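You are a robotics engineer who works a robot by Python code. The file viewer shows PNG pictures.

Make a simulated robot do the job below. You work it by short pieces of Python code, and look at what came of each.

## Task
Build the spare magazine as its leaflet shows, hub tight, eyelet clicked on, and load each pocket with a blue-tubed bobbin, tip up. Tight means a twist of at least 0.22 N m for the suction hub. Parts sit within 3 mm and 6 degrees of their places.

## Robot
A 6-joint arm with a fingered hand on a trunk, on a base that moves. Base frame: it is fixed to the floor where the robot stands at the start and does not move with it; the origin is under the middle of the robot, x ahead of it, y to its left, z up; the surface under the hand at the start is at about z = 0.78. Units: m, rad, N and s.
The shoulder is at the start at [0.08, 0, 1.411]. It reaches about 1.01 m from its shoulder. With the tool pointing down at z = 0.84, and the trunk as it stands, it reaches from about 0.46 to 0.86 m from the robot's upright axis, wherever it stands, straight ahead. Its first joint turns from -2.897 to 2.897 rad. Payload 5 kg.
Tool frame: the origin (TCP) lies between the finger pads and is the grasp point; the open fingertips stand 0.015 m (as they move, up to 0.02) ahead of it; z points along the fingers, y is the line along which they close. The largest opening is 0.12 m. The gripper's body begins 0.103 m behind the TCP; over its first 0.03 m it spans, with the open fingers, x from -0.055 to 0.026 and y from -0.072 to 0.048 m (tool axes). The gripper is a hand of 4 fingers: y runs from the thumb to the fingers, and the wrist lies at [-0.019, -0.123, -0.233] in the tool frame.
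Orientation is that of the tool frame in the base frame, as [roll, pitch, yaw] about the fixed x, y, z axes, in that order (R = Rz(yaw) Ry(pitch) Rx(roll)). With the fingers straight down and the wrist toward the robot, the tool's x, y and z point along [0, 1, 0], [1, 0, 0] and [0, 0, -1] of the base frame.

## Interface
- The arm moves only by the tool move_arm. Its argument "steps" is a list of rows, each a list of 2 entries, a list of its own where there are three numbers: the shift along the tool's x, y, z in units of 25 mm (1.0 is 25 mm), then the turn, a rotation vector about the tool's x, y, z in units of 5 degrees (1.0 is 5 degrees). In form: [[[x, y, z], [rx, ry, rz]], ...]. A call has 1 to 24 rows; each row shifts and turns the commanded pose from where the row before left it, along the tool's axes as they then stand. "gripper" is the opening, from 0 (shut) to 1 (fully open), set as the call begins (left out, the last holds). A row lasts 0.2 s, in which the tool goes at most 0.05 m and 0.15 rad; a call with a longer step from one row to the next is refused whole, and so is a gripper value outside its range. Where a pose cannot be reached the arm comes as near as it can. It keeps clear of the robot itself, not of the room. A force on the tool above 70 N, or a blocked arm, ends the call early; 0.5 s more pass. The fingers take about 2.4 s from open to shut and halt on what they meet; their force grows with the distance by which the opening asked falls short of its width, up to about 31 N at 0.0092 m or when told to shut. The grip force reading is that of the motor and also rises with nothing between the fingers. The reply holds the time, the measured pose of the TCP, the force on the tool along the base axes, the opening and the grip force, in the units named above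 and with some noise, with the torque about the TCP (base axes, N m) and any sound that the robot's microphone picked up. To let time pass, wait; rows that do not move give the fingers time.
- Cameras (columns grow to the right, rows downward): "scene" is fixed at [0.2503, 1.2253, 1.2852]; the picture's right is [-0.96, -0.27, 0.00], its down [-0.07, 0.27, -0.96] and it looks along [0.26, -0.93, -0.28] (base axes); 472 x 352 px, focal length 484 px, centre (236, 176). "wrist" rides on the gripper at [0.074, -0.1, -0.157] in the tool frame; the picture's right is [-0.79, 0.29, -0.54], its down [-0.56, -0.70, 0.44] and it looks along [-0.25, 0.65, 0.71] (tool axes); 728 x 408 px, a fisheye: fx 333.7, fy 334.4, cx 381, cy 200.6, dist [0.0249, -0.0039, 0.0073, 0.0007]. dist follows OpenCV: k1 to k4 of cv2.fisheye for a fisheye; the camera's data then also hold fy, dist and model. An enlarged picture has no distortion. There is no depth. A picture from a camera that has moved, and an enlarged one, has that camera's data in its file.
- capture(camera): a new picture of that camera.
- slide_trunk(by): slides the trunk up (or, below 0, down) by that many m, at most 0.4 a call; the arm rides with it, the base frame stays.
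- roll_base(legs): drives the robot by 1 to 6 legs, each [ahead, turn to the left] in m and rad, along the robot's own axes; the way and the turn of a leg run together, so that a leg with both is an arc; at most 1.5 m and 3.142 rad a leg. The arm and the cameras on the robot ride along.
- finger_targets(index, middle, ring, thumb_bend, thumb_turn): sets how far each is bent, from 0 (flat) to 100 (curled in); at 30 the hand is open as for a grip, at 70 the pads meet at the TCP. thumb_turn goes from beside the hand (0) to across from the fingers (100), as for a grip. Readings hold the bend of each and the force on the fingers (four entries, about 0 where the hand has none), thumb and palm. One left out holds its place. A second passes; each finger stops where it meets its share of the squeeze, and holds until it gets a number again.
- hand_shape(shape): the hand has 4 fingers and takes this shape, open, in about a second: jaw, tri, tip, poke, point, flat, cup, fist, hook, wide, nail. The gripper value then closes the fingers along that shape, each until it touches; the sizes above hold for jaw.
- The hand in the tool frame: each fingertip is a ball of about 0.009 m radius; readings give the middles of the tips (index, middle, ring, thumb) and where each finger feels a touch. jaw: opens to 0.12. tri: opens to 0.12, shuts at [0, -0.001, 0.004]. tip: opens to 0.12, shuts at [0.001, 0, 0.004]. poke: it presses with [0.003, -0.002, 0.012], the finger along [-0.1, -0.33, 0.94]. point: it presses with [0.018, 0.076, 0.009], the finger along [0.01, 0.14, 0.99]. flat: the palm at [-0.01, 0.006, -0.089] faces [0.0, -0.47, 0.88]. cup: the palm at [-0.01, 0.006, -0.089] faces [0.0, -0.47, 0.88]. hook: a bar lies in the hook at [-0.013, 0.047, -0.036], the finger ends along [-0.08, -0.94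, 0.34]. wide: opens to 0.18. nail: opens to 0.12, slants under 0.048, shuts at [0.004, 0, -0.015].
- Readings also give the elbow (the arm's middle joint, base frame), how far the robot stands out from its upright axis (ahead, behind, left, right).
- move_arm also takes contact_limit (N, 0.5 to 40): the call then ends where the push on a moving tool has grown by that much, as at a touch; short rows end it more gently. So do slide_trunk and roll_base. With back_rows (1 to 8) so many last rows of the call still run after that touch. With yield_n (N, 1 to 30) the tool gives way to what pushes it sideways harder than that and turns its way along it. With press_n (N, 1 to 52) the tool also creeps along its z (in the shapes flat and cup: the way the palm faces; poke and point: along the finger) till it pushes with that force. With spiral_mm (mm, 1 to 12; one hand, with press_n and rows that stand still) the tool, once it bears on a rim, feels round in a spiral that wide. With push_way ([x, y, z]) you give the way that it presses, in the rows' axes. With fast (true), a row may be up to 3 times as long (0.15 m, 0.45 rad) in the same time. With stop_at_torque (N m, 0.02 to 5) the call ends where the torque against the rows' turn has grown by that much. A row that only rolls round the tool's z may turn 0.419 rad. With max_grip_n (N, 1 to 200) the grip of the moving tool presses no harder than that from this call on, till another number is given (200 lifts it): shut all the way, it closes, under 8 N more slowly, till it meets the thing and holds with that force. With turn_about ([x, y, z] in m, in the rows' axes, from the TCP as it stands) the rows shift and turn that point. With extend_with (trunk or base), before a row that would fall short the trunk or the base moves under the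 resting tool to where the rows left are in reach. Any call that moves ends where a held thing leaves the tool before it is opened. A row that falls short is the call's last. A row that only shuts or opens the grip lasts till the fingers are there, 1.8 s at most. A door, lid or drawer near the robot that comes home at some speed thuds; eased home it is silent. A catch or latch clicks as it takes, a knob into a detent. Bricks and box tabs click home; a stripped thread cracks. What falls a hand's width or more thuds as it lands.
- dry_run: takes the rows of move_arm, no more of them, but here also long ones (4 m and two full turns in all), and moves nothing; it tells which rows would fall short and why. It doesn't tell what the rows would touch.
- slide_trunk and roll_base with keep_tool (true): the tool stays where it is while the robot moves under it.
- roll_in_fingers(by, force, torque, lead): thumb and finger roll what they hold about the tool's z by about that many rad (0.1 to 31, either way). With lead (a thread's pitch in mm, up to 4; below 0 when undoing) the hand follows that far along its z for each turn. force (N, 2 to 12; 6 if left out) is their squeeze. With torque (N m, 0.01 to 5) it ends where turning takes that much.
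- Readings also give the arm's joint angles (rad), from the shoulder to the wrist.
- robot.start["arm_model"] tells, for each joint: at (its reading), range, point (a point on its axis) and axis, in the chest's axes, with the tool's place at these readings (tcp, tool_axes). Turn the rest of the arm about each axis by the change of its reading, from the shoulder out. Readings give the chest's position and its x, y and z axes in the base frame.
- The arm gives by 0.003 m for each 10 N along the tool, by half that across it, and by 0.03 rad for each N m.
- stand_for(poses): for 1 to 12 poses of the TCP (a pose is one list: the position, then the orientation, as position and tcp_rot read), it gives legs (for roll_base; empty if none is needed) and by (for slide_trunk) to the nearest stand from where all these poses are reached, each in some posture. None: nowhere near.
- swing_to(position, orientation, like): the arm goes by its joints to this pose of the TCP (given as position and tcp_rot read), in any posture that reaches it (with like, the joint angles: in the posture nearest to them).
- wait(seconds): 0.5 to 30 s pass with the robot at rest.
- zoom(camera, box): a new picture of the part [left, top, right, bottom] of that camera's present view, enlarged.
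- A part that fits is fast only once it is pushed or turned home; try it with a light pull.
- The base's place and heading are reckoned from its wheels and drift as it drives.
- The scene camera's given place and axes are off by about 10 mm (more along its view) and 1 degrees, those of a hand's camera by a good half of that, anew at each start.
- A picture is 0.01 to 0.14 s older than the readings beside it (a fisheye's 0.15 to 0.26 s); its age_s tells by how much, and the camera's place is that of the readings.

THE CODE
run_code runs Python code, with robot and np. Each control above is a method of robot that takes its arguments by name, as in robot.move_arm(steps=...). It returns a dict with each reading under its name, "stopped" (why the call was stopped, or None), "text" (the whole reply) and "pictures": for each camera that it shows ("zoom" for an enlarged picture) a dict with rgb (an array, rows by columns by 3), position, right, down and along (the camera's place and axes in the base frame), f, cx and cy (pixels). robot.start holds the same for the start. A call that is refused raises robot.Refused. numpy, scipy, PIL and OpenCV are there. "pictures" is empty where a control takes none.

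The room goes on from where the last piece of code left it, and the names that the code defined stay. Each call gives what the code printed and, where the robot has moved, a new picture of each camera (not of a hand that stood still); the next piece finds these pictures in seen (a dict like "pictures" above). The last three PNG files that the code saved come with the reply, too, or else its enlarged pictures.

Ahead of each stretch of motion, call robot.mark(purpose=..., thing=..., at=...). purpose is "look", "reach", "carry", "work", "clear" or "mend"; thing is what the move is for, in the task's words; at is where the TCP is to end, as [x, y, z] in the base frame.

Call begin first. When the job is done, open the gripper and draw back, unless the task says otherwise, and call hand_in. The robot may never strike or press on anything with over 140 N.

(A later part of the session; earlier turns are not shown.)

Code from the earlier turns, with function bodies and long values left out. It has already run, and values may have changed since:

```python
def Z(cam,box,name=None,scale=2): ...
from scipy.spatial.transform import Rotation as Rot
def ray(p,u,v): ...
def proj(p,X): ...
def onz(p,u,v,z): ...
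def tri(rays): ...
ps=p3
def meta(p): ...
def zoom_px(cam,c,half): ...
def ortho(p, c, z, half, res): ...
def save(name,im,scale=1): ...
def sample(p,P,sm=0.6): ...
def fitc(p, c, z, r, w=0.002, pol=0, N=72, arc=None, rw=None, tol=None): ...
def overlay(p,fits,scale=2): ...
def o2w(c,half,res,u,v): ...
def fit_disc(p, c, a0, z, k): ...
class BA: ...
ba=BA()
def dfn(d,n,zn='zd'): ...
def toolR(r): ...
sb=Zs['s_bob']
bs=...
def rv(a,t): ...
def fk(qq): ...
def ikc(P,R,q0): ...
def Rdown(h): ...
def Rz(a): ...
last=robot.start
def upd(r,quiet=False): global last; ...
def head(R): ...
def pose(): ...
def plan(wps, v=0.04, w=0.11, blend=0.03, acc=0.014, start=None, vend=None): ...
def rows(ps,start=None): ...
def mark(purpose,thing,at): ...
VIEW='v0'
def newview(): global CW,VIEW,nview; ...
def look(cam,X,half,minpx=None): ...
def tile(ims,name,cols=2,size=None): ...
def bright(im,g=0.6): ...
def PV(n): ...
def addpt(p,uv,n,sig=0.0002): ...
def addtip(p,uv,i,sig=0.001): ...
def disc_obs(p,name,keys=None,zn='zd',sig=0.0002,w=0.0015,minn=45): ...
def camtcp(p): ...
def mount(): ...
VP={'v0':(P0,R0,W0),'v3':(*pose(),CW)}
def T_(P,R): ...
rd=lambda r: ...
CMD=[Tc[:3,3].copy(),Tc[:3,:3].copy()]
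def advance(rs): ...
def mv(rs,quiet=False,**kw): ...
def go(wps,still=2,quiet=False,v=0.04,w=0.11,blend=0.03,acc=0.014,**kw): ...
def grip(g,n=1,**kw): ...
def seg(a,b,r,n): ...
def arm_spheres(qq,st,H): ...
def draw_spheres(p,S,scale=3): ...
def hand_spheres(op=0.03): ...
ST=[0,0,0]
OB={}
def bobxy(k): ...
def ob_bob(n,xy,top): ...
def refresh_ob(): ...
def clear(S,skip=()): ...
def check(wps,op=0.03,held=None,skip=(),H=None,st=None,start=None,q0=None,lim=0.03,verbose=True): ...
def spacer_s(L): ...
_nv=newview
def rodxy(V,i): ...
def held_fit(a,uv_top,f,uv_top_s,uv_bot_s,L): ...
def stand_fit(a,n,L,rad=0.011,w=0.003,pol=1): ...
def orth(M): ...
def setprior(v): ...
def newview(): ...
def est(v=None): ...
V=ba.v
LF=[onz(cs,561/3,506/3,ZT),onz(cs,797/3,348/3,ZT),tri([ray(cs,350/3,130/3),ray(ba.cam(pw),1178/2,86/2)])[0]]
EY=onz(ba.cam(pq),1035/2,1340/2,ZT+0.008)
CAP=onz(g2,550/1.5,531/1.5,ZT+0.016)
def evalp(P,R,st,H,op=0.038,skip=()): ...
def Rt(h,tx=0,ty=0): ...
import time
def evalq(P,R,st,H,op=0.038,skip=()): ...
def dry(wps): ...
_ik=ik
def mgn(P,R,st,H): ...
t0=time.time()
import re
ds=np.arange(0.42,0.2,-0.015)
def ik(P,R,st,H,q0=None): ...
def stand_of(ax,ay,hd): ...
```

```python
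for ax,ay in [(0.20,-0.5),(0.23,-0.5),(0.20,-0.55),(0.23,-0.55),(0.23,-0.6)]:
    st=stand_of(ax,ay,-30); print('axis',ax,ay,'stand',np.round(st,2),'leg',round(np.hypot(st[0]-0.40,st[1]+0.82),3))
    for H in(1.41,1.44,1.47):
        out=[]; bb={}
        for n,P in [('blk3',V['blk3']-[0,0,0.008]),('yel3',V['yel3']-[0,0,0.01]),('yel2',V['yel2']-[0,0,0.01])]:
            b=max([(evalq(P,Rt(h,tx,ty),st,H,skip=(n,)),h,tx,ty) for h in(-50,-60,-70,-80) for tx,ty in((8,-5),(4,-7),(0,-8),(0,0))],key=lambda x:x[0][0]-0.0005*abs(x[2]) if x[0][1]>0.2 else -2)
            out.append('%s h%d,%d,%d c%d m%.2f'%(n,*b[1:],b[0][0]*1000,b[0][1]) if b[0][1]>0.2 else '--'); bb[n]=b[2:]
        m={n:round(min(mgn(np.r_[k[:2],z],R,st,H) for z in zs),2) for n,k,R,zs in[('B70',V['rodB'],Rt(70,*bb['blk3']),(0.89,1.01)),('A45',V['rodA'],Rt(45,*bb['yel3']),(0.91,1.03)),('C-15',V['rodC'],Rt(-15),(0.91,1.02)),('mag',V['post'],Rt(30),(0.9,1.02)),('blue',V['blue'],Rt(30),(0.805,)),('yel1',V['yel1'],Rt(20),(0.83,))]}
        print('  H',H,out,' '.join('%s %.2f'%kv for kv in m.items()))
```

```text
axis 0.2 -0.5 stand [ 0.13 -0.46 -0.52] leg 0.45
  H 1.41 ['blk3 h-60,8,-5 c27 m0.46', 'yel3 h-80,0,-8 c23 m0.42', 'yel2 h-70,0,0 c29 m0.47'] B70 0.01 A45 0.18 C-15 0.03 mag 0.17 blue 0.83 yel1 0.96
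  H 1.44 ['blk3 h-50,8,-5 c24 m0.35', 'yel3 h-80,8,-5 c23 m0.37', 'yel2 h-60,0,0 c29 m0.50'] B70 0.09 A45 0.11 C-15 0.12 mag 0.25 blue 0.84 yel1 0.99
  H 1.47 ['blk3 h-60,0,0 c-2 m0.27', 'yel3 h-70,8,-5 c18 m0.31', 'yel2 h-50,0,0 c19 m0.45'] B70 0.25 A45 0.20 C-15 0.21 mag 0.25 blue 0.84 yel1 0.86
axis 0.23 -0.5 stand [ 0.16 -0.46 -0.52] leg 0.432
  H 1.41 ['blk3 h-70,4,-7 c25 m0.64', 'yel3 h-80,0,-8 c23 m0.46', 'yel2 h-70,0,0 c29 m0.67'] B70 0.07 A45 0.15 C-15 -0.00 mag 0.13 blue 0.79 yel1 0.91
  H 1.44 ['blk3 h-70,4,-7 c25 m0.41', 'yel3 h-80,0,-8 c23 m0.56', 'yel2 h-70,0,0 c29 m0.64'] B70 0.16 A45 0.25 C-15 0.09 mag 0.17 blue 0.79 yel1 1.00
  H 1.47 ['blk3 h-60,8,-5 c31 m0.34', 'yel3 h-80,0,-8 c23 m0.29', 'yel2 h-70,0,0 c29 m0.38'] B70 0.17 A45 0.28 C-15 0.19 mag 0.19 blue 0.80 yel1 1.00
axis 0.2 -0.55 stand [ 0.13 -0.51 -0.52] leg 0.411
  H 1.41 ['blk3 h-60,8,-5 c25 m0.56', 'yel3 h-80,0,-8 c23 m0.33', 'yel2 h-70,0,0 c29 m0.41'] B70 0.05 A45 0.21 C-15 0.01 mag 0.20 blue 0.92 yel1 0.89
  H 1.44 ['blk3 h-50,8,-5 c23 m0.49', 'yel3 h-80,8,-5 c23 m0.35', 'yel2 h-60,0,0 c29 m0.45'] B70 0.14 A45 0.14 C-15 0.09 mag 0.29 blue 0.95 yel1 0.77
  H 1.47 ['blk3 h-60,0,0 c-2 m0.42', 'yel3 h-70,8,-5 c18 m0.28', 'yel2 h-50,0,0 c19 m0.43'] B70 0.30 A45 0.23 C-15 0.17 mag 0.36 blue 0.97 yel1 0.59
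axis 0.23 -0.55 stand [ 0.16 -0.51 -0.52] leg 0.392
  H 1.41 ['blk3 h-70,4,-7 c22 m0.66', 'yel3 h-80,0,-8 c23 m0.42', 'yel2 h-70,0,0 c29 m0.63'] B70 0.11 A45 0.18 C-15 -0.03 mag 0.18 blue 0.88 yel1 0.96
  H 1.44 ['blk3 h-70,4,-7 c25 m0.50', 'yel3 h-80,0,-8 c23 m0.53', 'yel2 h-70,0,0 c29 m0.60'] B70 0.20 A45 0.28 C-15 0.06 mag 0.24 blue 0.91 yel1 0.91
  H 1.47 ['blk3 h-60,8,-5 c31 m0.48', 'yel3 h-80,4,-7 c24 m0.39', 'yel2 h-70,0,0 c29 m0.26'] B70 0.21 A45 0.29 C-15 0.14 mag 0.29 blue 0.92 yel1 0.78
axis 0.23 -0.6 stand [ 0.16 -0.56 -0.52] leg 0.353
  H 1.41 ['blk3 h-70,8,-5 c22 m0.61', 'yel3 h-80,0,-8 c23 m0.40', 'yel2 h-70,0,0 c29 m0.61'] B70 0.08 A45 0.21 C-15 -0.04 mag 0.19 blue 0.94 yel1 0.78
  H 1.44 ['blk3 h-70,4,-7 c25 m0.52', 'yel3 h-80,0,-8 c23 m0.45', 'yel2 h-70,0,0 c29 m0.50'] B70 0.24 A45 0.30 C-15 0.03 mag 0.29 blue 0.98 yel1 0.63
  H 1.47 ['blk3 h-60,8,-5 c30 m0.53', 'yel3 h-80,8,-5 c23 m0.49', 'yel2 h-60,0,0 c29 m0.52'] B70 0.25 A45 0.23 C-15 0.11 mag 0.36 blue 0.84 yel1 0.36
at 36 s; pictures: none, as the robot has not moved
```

```python
cs=ba.cam(ps)
print('legs',onz(cs,1235/3,872/3,0),onz(cs,1333/3,778/3,0),'front-left',onz(cs,843/3,935/3,0.75))
stP=stand_of(0.235,-0.53,-45); print(stP)
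ch=np.hypot(*stP[:2]); dirn=np.arctan2(stP[1],stP[0]); half=stP[2]-dirn; t1=dirn-half; arc=ch*half/np.sin(half); legs=[[0,float(t1)],[float(arc),float(2*half)]]; print(legs)
def sim_base(st,legs,n=8):
    x,y,h=st; out=[]
    for d,t in legs:
        for i in range(n):
            h+=t/n/2; x+=d/n*np.cos(h); y+=d/n*np.sin(h); h+=t/n/2; out.append((x,y,h))
    return out
park=np.array([0.73,-0.42,1.05]); Rp=Rdown(-35); qq=np.array(last['joint angles'])
qq,_,_,_=check([(np.r_[CMD[0][:2],1.02],None),(park,Rp)],0.035,H=1.451,start=(CMD[0]+[0,0,0.04],CMD[1]))
for st in sim_base((0,0,0),legs):
    qq,e,mg,_=ik(park,Rp,st,1.451,qq); s=hand_spheres(0.035); s[:,:3]=s[:,:3]@Rp.T+park; c=clear(np.vstack([s,arm_spheres(qq,st,1.451)])); n=min(c,key=c.get)
    print(np.round(st,2),round(e,4),round(mg,2),n,round(c[n],3))
# side reach for the blue disc from that stand, as a dry run
def dry_from(P,R,st,H):
    Q=Rz(st[2]-ST[2]); Pr=Q.T@(np.array(P)-np.r_[st[:2],0])+np.r_[ST[:2],last['chest position'][2]-H]; Rr=Q.T@R
    az=np.arctan2(Pr[1],Pr[0]); mid=[(np.array([0.65*np.cos(az*k),0.65*np.sin(az*k),Pr[2]]),Rdown(np.degrees(az*k))) for k in(0.3,0.65)]
    return dry(mid+[(Pr,Rr)])['text'].split('\n')[0][:200]
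print(dry_from(np.r_[V['blue'][:2],0.805],Rdown(30),stP,1.451)); print(dry_from(np.r_[V['post'][:2],1.0],Rdown(30),stP,1.451)); print(dry_from(np.r_[V['rodB'][:2],1.0],Rt(70,6,-6),stP,1.451))
```

```text
legs [ 0.4057 -0.8312  0.    ] [ 0.3026 -1.0939  0.    ] front-left [0.4922 0.4702 0.75  ]
(np.float64(0.17843145750507616), np.float64(-0.4734314575050762), np.float64(-0.7853981633974483))
[[0, -1.635341698582328], [0.5214958219039691, 0.8499435351848796]]
ik err 0.0000 margin 0.47 q_end [ 0.6   0.8   0.    1.14 -0.01 -1.3   0.01] {'rodC': 12, 'post': 24}
[ 0.   0.  -0.2] 0.0 0.69 bob01 0.087
[ 0.    0.   -0.41] 0.0 0.68 bob01 0.087
[ 0.    0.   -0.61] 0.0 0.68 bob01 0.087
[ 0.    0.   -0.82] 0.0 0.68 bob01 0.087
[ 0.    0.   -1.02] 0.0 0.7 bob01 0.087
[ 0.    0.   -1.23] 0.0 0.73 bob01 0.087
[ 0.    0.   -1.43] 0.0 0.77 bob01 0.087
[ 0.    0.   -1.64] 0.0 0.82 bob01 0.087
[-0.   -0.07 -1.53] 0.0 0.7 bob01 0.087
[ 0.01 -0.13 -1.42] 0.0 0.6 bob01 0.087
[ 0.02 -0.19 -1.32] 0.0 0.51 bob01 0.087
[ 0.04 -0.26 -1.21] 0.0 0.42 bob01 0.087
[ 0.06 -0.32 -1.1 ] 0.0 0.34 bob01 0.087
[ 0.1  -0.37 -1.  ] 0.0 0.25 bob01 0.087
[ 0.13 -0.43 -0.89] 0.0 0.17 bob01 0.087
[ 0.18 -0.47 -0.79] 0.0 0.09 bob01 0.087
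every row is in reach
every row is in reach
every row is in reach
at 36 s; pictures: scene, wrist
```

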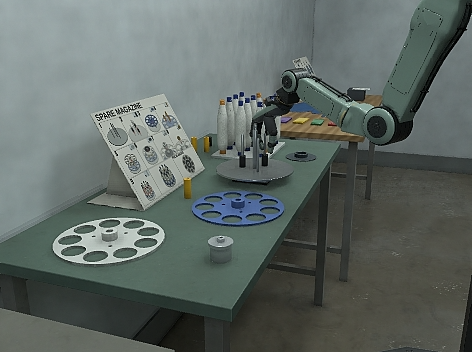

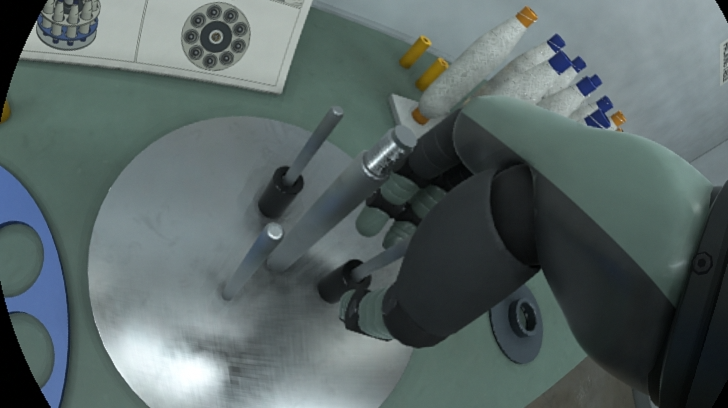

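```python
mark('clear','black spacer',np.r_[CMD[0][:2],0.92])
r=upd(robot.slide_trunk(by=0.04)); CMD[0]=CMD[0]+[0,0,0.04]; print((np.array(r['position'])-CMD[0])*1000)
park=np.array([0.735,-0.42,1.045]); Rp=Rdown(-28)
mark('reach','black spacer',V['blk3']-[0,0,0.008])
r=go([(np.r_[CMD[0][:2],1.025],None),(park,Rp)],v=0.04,gripper=0.33)
newview()
g1=look('w',[0.86,-0.62,0.88],0.13); b=look('w',[0.6,-0.3,0.88],0.12)
save('a1.png',g1['rgb'],2); save('a2.png',b['rgb'],2)
```

```text
t 36.9 pos [ 0.5739 -0.3373  0.9191] head -39.81 tilt [-0.07  0.1 ] F [-0.1, 0.0, 1.2] T [-0.01, -0.03, 0.01] w 0.0346 g 0.0 H 1.4502 STOP: None
[-0.176  -0.5285 -0.9   ]
t 39.3 pos [ 0.7353 -0.4195  1.0443] head -28.01 tilt [0.09 0.05] F [-0.8, 0.8, 0.4] T [0.02, 0.01, 0.01] w 0.0378 g 0.1 H 1.4502 STOP: None
    mean force: [0.16, -0.38, 0.01] | joints allow a turn about the tool's z of: [1.222, -0.698]
    read-cmd mm [ 0.3  0.5 -0.7]
at 39 s; pictures: scene, wrist, a1.png, a2.png
```

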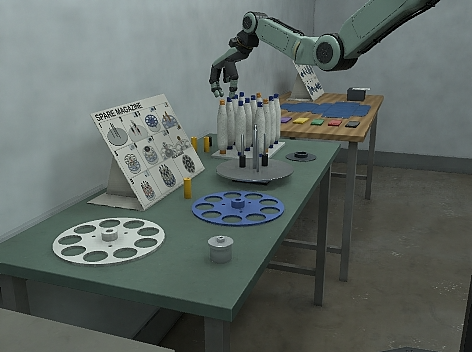

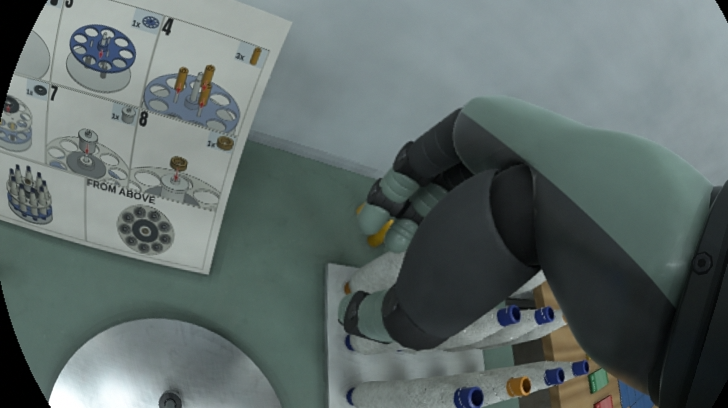

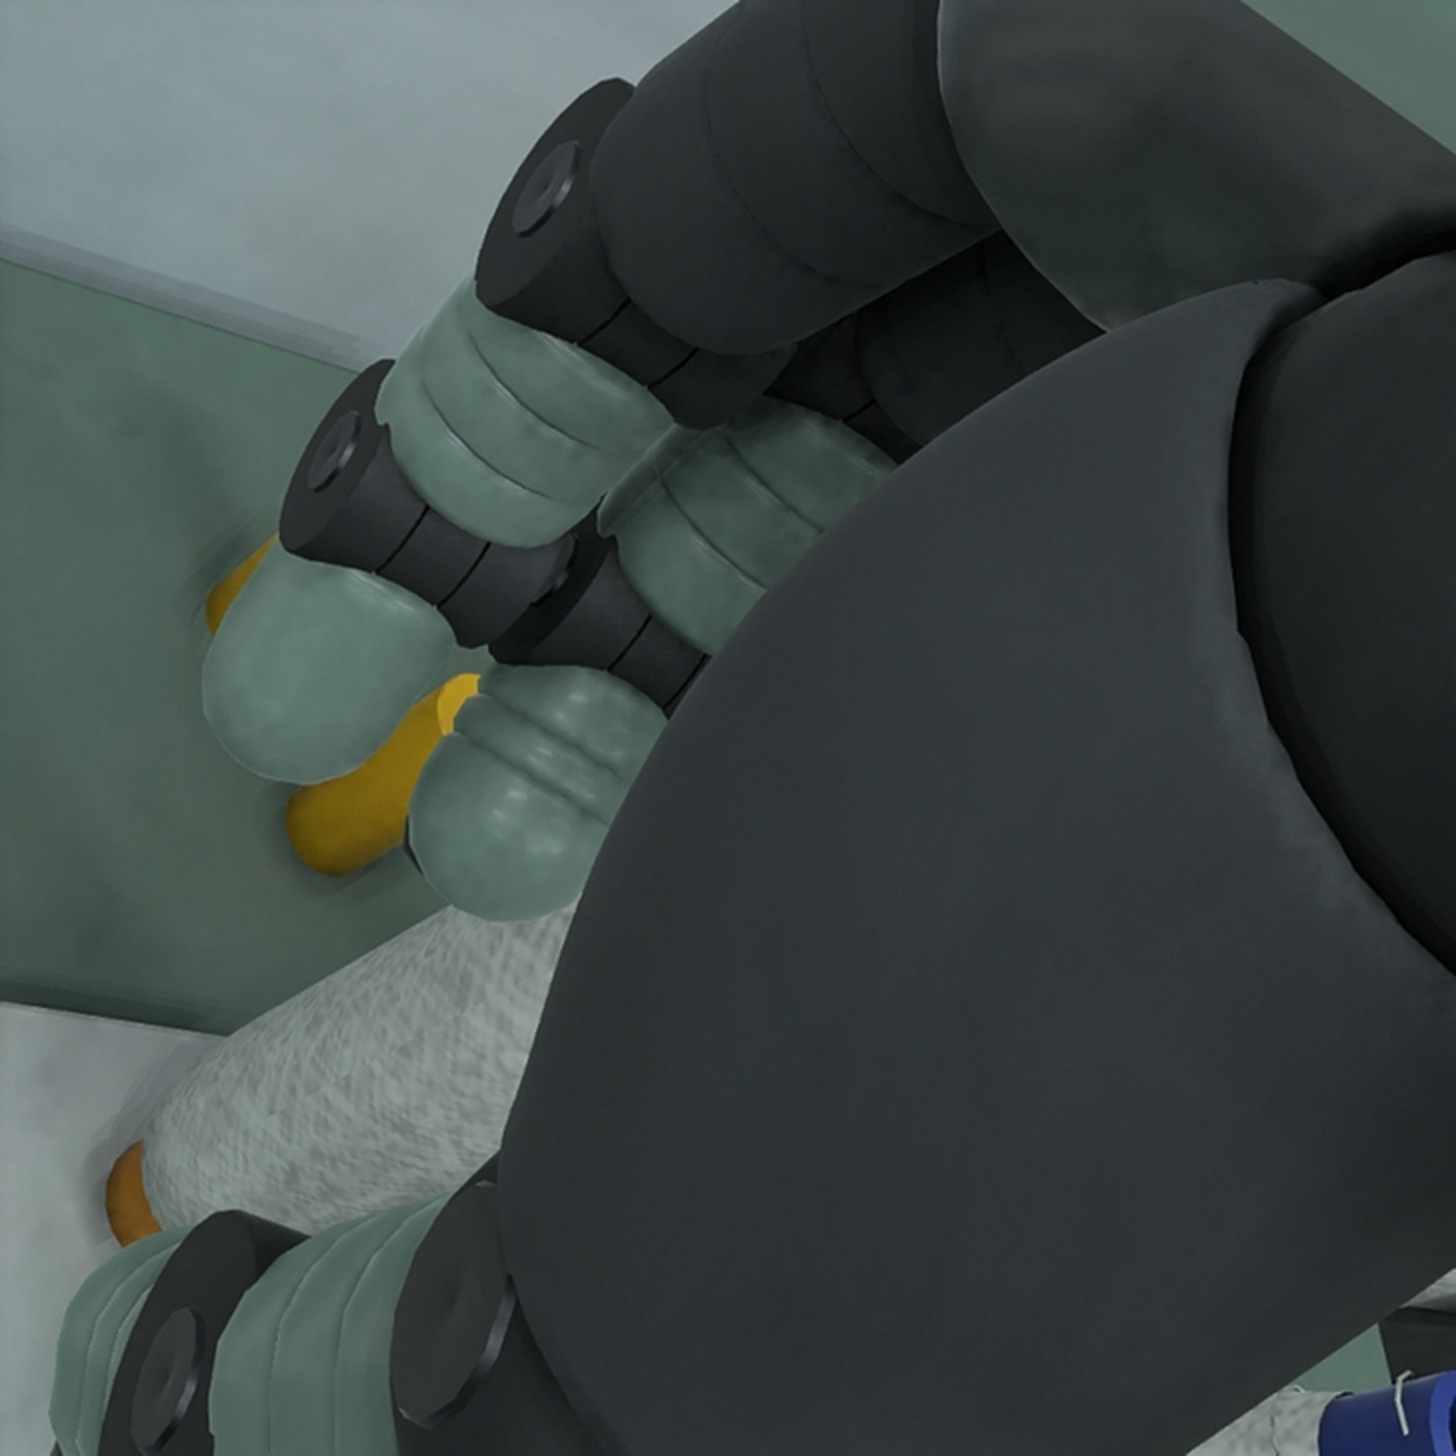

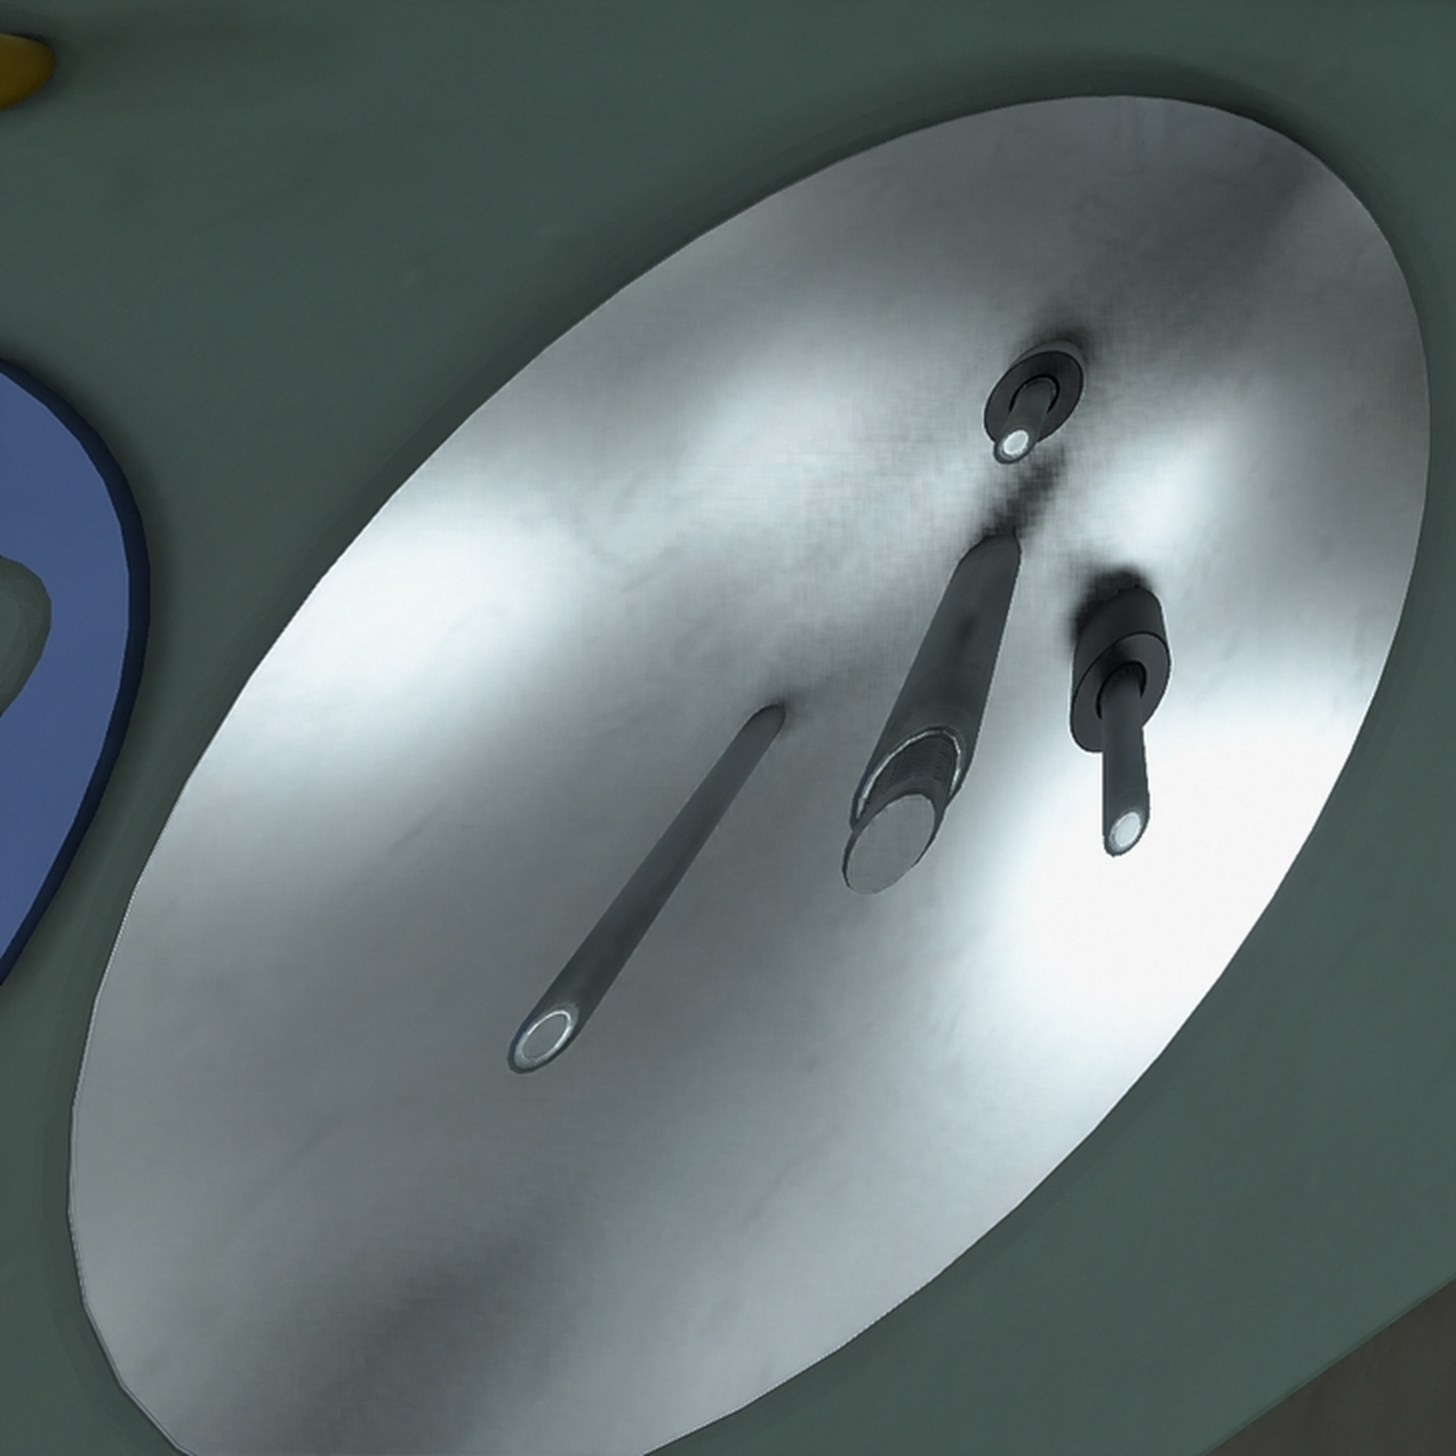

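```python
for n,uv in dict(rodA=(1015,442),rodB=(547,1035),rodC=(1126,831),post=(890,842)).items(): addpt(b,np.array(uv)/2,n,0.0002)
zb=ba.v['bob00'][2]
for k in ('02','12','22','32'):
    ba.var('bob'+k,np.r_[bobxy(k),zb]); ba.add_p(sb,np.array(bs[k])/3,PV('bob'+k),0.0005,'bob'+k+'s')
ba.var('zb',[zb])
for k in bs: ba.obs.append(dict(t='fn',fn=lambda V,k=k:(V['bob'+k][2]-V['zb'][0])/3e-4,name='zb'+k))
g2=look('w',[0.66,-0.65,0.98],0.1); save('a1.png',g2['rgb'],2)
for k in bs: print(k,(proj(g2,ba.v['bob'+k])*2).round())
lf=look('w',[0.83,-0.33,0.85],0.09); save('a2.png',lf['rgb'],2)
```

```text
00 [  86. -101.]
10 [389. -23.]
20 [635.  39.]
30 [840.  90.]
01 [169. 386.]
11 [503. 413.]
21 [765. 436.]
31 [977. 456.]
02 [ 291. 1020.]
12 [657. 964.]
22 [925. 928.]
32 [1139.  902.]
at 39 s; pictures: a1.png, a2.png
```

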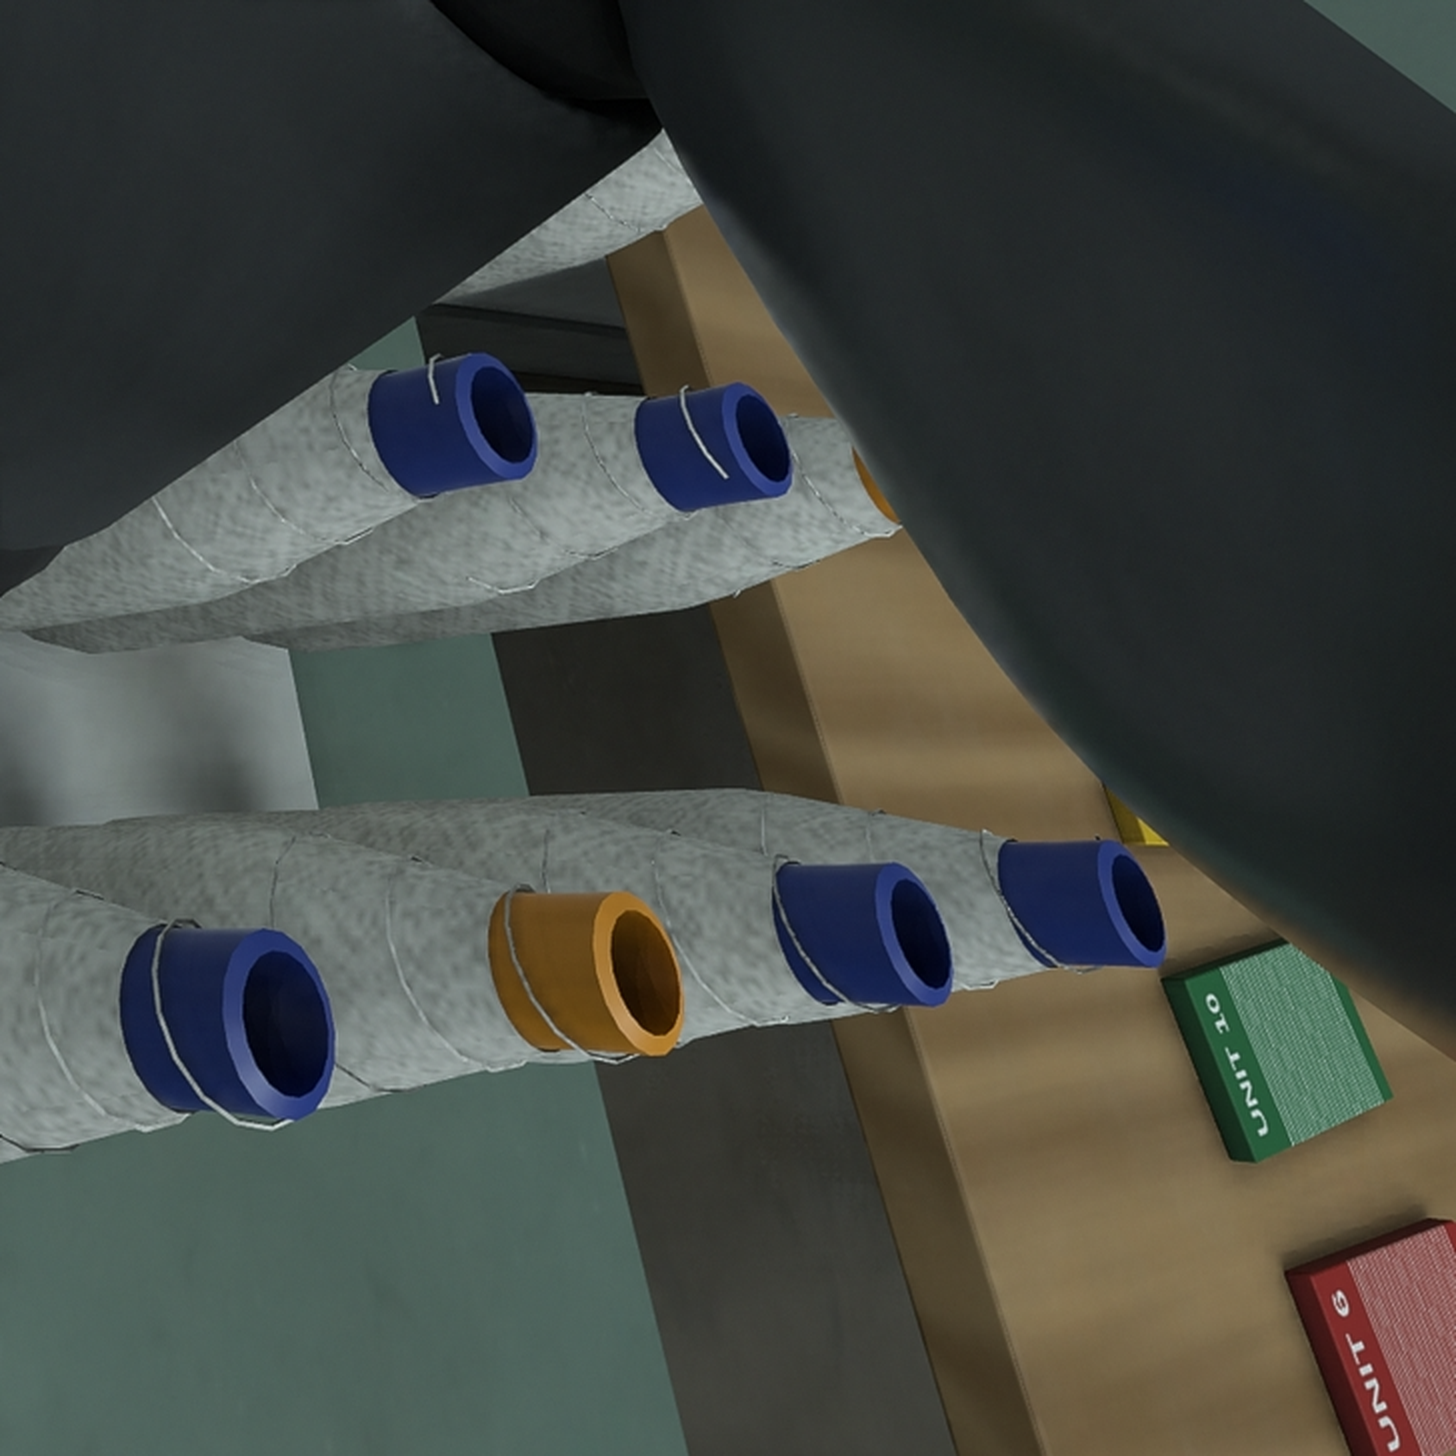

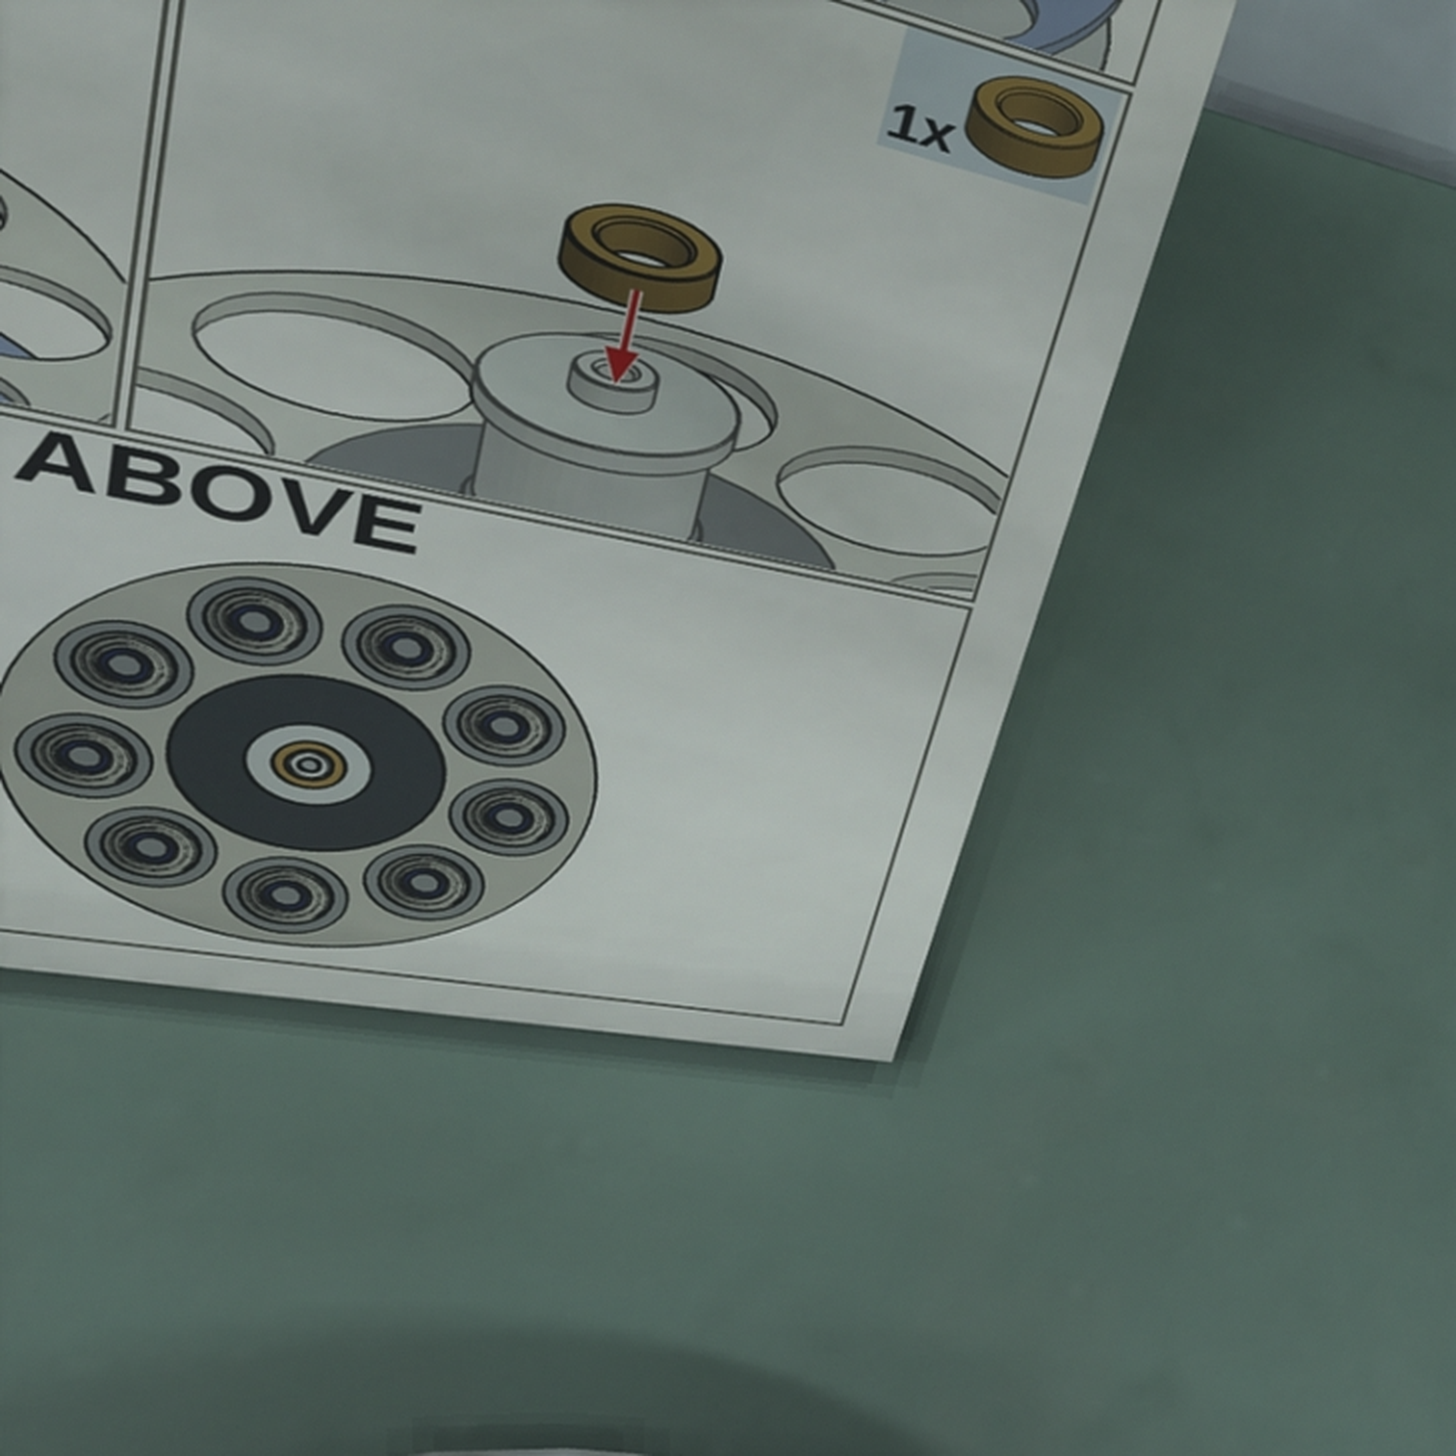

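```python
for k,uv in {'11':(501,414),'21':(762,439),'02':(286,1023),'12':(645,973),'22':(919,933),'32':(1137,902)}.items(): addpt(g2,np.array(uv)/2,'bob'+k,0.0003)
ba.var('lfc',LF[1]); addpt(lf,(893/2,1061/2),'lfc',0.0002); ba.add_p(ps,(797/3,348/3),PV('lfc'),0.003,'lfcs'); ba.obs.append(dict(t='fn',fn=lambda V:(V['lfc'][2]-0.784)/0.002,name='lfz'))
ba.solve(3); ba.show('dW','mag','zb','bob02','bob32','blk3','lfc')
mark('reach','black spacer',ba.v['blk3']-[0,0,0.008])
r=upd(robot.roll_base(legs=legs,keep_tool=True)); print(r['text'])
```

```text
chi2 116.9 nobs 238 worst [('postw', 3.2), ('postbase', 3.1), ('rodbase', 2.3), ('blk1top', 2.2), ('rodAs', 1.9), ('thumb_w', 1.8)]
dW [0.006  0.0037 0.0008 0.0037 0.0017 0.0011] +- [0.0005 0.0005 0.0007 0.0007 0.0006 0.0007]
mag [ 0.5992 -0.3021 -0.083 ] +- [0.0003 0.0003 0.0017]
zb [1.0029] +- [0.0009]
bob02 [ 0.6349 -0.5334  1.0029] +- [0.0005 0.0008 0.001 ]
bob32 [ 0.6164 -0.7579  1.0028] +- [0.0006 0.0015 0.001 ]
blk3 [ 0.8883 -0.6952  0.8202] +- [0.002  0.0051 0.0035]
lfc [ 0.7928 -0.3483  0.784 ] +- [0.0007 0.0005 0.0017]
t 63.7 pos [ 0.7276 -0.4151  1.0445] head -27.66 tilt [ 0.25 -0.03] F [-0.2, -0.3, -0.1] T [-0.02, 0.0, -0.03] w 0.0378 g 0.1 H 1.4497 STOP: None
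time_s: 63.7
position: [0.7276, -0.4151, 1.0445]
tcp_rot: [-3.14, -0.004, 1.088]
contact_force: [-0.2, -0.3, -0.1]
wrist_torque: [-0.02, 0.0, -0.03]
gripper_width: 0.0378
grasp_force: 0.1
shape: tri
bend: [57.0, 57.0, 95.0, 57.0, 100.0]
finger forces: [0.1, 0.0, 0.0, 0.0, 0.0, 0.0]
fingertips: [[0.0121, 0.0281, 0.0055], [-0.0113, 0.0287, 0.0051], [-0.0331, -0.0077, -0.0662], [0.0005, -0.0301, 0.0039]]
joint angles: [-1.178, 0.279, 0.0, 2.058, -0.492, -1.847, 0.611]
elbow: [0.3578, -0.4782, 1.0678]
trunk travel left (down, up): [-0.73, 0.11]
robot x, y, heading: [0.1644, -0.474, -0.795]
stands out: [0.428, 0.296, 0.497, 0.338]
chest position: [0.1624, -0.4756, 1.4497]
chest axes: [[0.6995, -0.7147, 0.0], [0.7147, 0.6995, -0.0001], [0.0001, 0.0001, 1.0]]
at 64 s; pictures: scene, wrist
```

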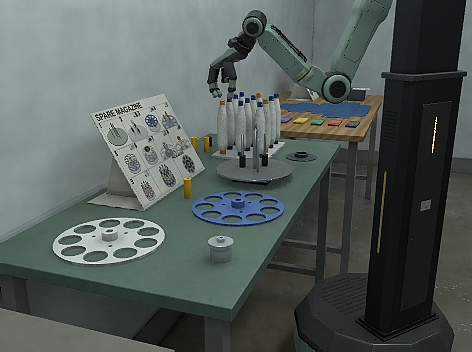

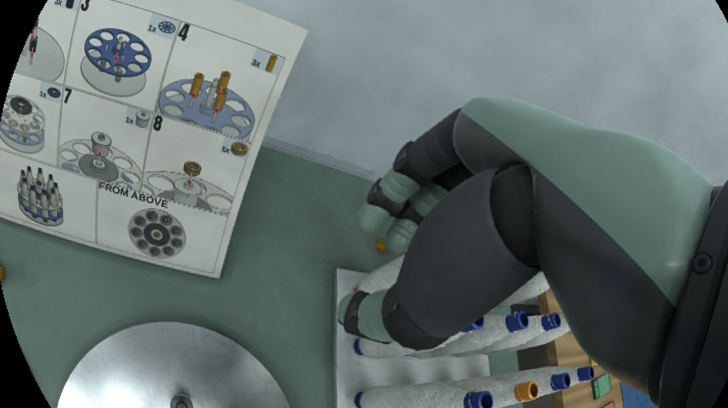

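```python
STAND='st1'; ba.var(STAND,np.zeros(3),[0.03,0.03,0.05])
_pose=pose
def pose_rep(): return np.array(last['position']),toolR(last)
def newview():
    _nv(); VP[VIEW]=(*pose_rep(),CW,CMD[0].copy(),CMD[1].copy()); setprior(VIEW)
def pose():
    P,R=pose_rep(); s=ba.v[STAND]; return Rz(s[2])@P+np.r_[s[:2],0],Rz(s[2])@R
newview()
b=look('w',[0.6,-0.3,0.9],0.09); g2=look('w',[0.66,-0.65,0.98],0.1); lf=look('w',[0.8,-0.35,0.79],0.04)
tile([b['rgb'],g2['rgb'],lf['rgb']],'a1.png')
for n in('rodA','rodB','rodC','post'): print(n,proj(b,ba.v[n]).round())
for k in('11','21','31','02','12','22','32'): print(k,(proj(g2,ba.v['bob'+k])+[728,0]).round())
```

```text
rodA [451. 382.]
rodB [ 98. 821.]
rodC [538. 682.]
post [364. 675.]
11 [976. 191.]
21 [1106.  207.]
31 [1212.  219.]
02 [870. 482.]
12 [1047.  464.]
22 [1183.  449.]
32 [1292.  438.]
at 64 s; pictures: a1.png
```

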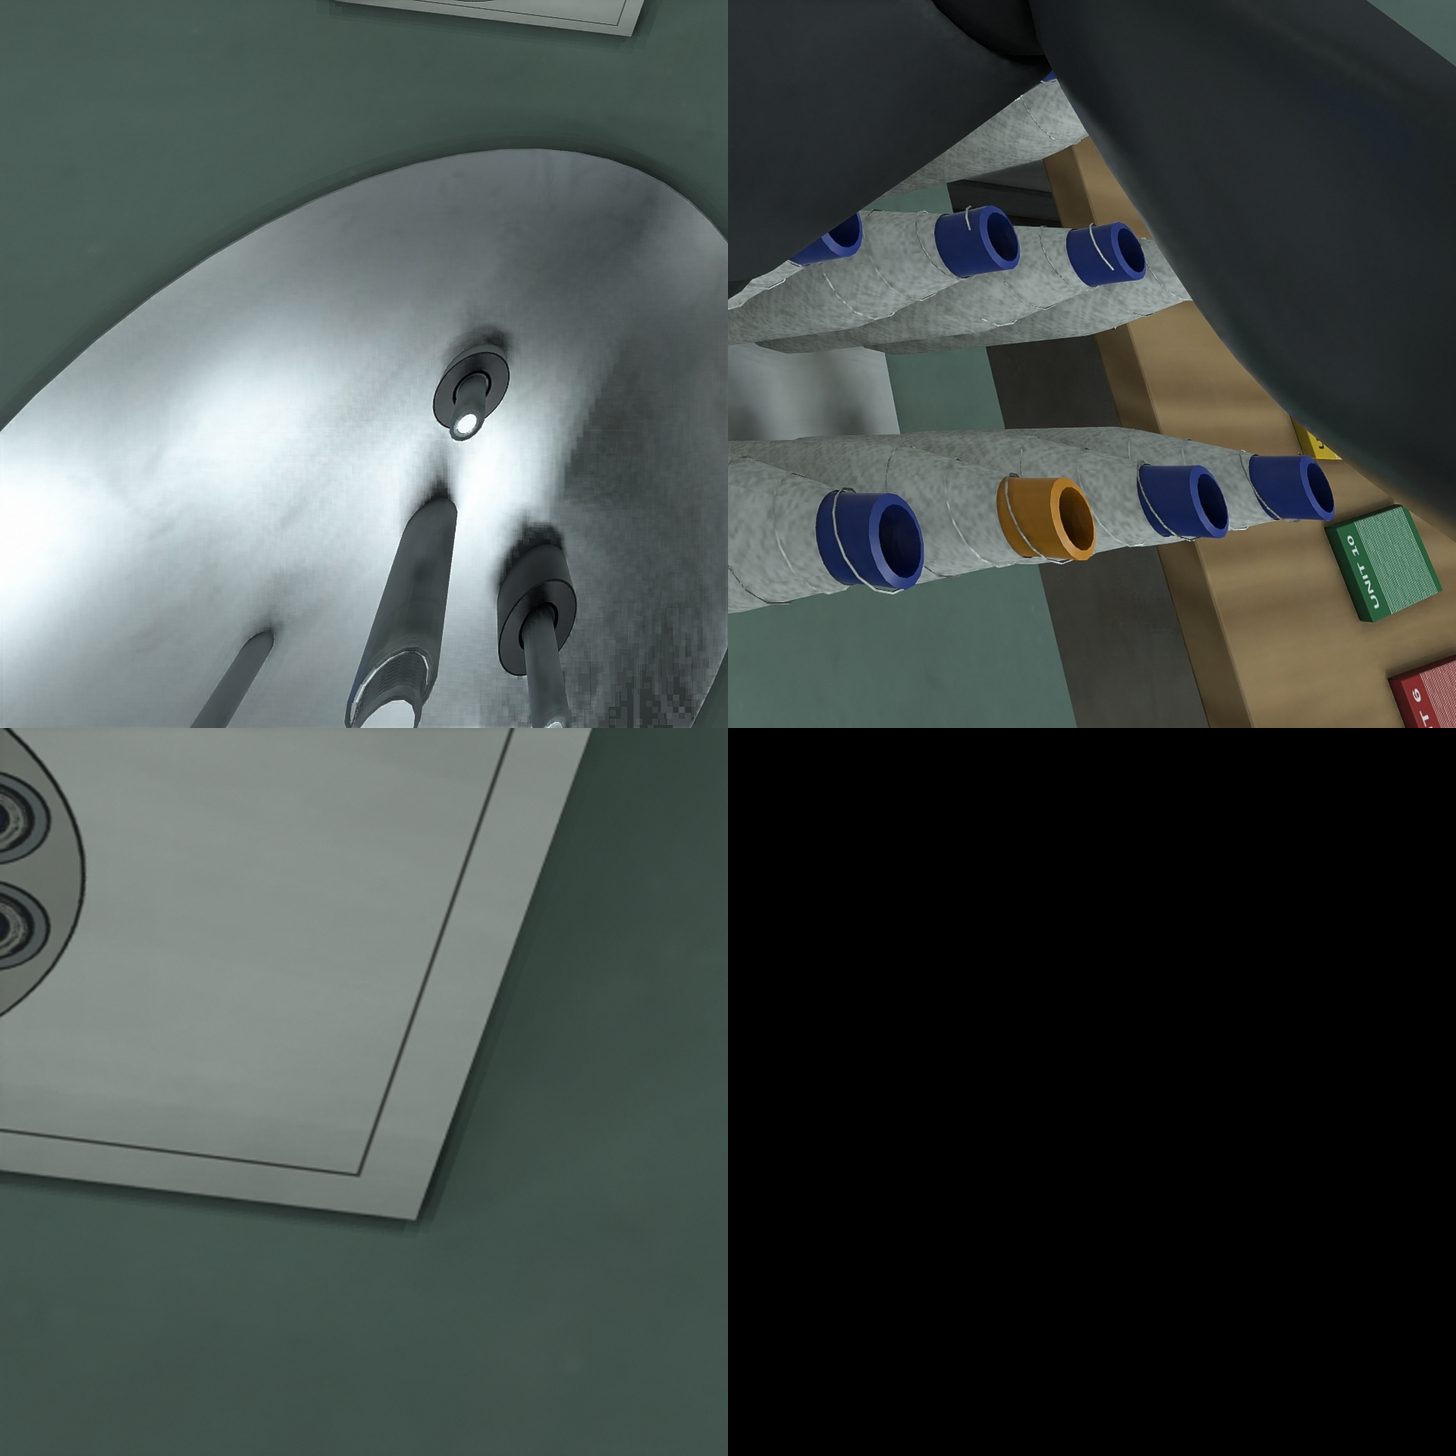

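```python
addpt(b,(466,423),'rodA',0.0002); addpt(lf,(417,1219-728),'lfc',0.0002)
for k,uv in {'11':(1000,237),'21':(1129,251),'02':(899,541),'12':(1075,519),'22':(1210,501),'32':(1317,487)}.items(): addpt(g2,(uv[0]-728,uv[1]),'bob'+k,0.0003)
ba.solve(4); ba.show(STAND,VIEW)
def restand():
    global ST
    s=ba.v[STAND]; c=np.array(last['chest position']); ax=np.array(last['chest axes'][0])
    ST=[*(Rz(s[2])@c+np.r_[s[:2],0])[:2],np.arctan2(ax[1],ax[0])+s[2]]; print('stand',np.round(ST,4))
restand(); CMD[0],CMD[1]=est(); print(CMD[0],head(CMD[1]))
def mv(rs,quiet=False,**kw):
    r=upd(robot.move_arm(steps=rs,**kw),quiet)
    if r['stopped'] or kw.get('press_n') or kw.get('yield_n'): CMD[0],CMD[1]=pose()
    else: advance(rs)
    if not quiet: print('    true pos',pose()[0],'read-cmd mm',((pose()[0]-CMD[0])*1000).round(1),'rot',np.degrees(Rot.from_matrix(pose()[1]@CMD[1].T).as_rotvec()).round(2))
    return r
def mark(purpose,thing,at):
    s=ba.v[STAND]; at=Rz(-s[2])@(np.array(at,float)-np.r_[s[:2],0]); robot.mark(purpose=purpose,thing=thing,at=[float(round(x,4)) for x in at])
refresh_ob(); V=ba.v; OB['plate']=[(*V['post'][:2],0.78,0.816,0.13)]
for n in('blk3','yel1','yel2','yel3'): OB[n]=[(*V[n][:2],0.78,V[n][2],0.011)]
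H=last['chest position'][2]
res=[(evalq(V['blk3']-[0,0,0.008],Rt(h,tx,ty),ST,H,skip=('blk3',)),h,tx,ty) for h in(-55,-60,-65,-70,-75) for tx in(0,3,6,9) for ty in(-2,-5,-8)]
for x in sorted([x for x in res if x[0][1]>0.2],key=lambda x:-x[0][0])[:14]: print(x[1:],round(x[0][0]*1000),round(x[0][1],2),x[0][2], 'rodB margin',round(mgn(np.r_[V['rodB'][:2],1.0],Rt(70,*x[2:]),ST,H),2))
```

```text
chi2 120.7 nobs 246 worst [('postw', 3.3), ('postbase', 3.1), ('rodbase', 2.4), ('blk1top', 2.2), ('rodAs', 1.8), ('thumb_w', 1.8)]
st1 [ 0.0067 -0.0017  0.012 ] +- [0.0008 0.0011 0.0014]
v12 [-0.0002 -0.0002  0.0008 -0.0012 -0.0007  0.0007] +- [0.0004 0.0004 0.0003 0.0008 0.0009 0.001 ]
stand [ 0.1748 -0.4753 -0.7841]
[ 0.7393 -0.4078  1.0443] -27.012749288223823
(-60, 9, -8) 34 0.49 bob10 rodB margin 0.17
(-65, 9, -5) 32 0.54 bob10 rodB margin 0.15
(-65, 6, -8) 31 0.45 wall rodB margin 0.22
(-55, 9, -8) 30 0.57 bob10 rodB margin 0.17
(-65, 3, -8) 29 0.5 bob00 rodB margin 0.27
(-70, 9, -2) 29 0.6 bob10 rodB margin 0.13
(-60, 9, -5) 29 0.61 bob10 rodB margin 0.15
(-60, 6, -8) 28 0.56 bob10 rodB margin 0.22
(-70, 3, -5) 28 0.53 bob10 rodB margin 0.25
(-70, 6, -5) 28 0.5 wall rodB margin 0.2
(-65, 9, -2) 27 0.66 bob10 rodB margin 0.13
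(-65, 9, -8) 27 0.36 wall rodB margin 0.17
(-65, 6, -5) 27 0.59 bob10 rodB margin 0.2
(-55, 9, -5) 26 0.67 bob10 rodB margin 0.15
at 64 s; pictures: none, as the robot has not moved
```

```python
Rg=Rt(-70,3,-5.5); OFF=np.array([-0.001,0,0.004])
def gpose(n,depth,R,off=OFF): return ba.v[n]-[0,0,depth]-R@off
Pg=gpose('blk3',0.016,Rg)
wp=[((0.86,-0.5,1.04),Rt(-50,2,-3)),(Pg+[0,0.01,0.19],Rg),(Pg+[0,0,0.06],Rg)]
qq,best,e,mg=check(wp,0.038,lim=0.045); check(wp+[(Pg,Rg)],0.038,lim=0.045)
print(robot.dry_run(steps=rows(plan(wp+[(Pg,Rg)],v=0.045,start=CMD),CMD)[:24])['text'].split('\n')[0])
if e<1e-3 and mg>0.05 and min(best.values())>0.02:
    mark('reach','black spacer',Pg)
    r=go(wp,v=0.035,gripper=0.33)
    newview()
    a=look('w',ba.v['blk3']-[0,0,0.012],0.05); g1=look('w',[0.89,-0.6,0.83],0.08); f=look('s',[0.83,-0.6,0.99],0.14)
    tile([bright(a['rgb']),g1['rgb']],'a1.png'); save('a2.png',f['rgb'],3)
    print(proj(a,ba.v['blk3']),proj(g1,ba.v['yel2'])+[728,0],proj(g1,ba.v['yel3'])+[728,0])
```

```text
ik err 0.0000 margin 0.16 q_end [-0.69  0.69  0.    0.85 -0.58 -1.37  1.17] {'wall': 29, 'blk3': 33}
ik err 0.0001 margin 0.16 q_end [-0.69  0.78  0.    0.48 -0.63 -1.15  1.33] {'blk3': 6, 'table': 8, 'bob10': 28, 'bob00': 28, 'wall': 29, 'yel3': 36}
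every row is in reach
t 67.5 pos [ 0.8746 -0.7029  0.8667] head -70.69 tilt [0.88 6.2 ] F [0.5, 0.0, -0.5] T [0.0, -0.02, -0.02] w 0.0378 g 0.1 H 1.4497 STOP: None
    mean force: [0.05, -0.7, 0.05] | joints allow a turn about the tool's z of: [0.349, -1.92]
    true pos [ 0.8896 -0.6941  0.8667] read-cmd mm [ 0.   0.7 -1.4] rot [-0.12  0.02  0.15]
[430.1221 319.531 ] [1059.1393  380.3145] [1236.9395  477.5045]
at 67 s; pictures: scene, wrist, a1.png, a2.png
```

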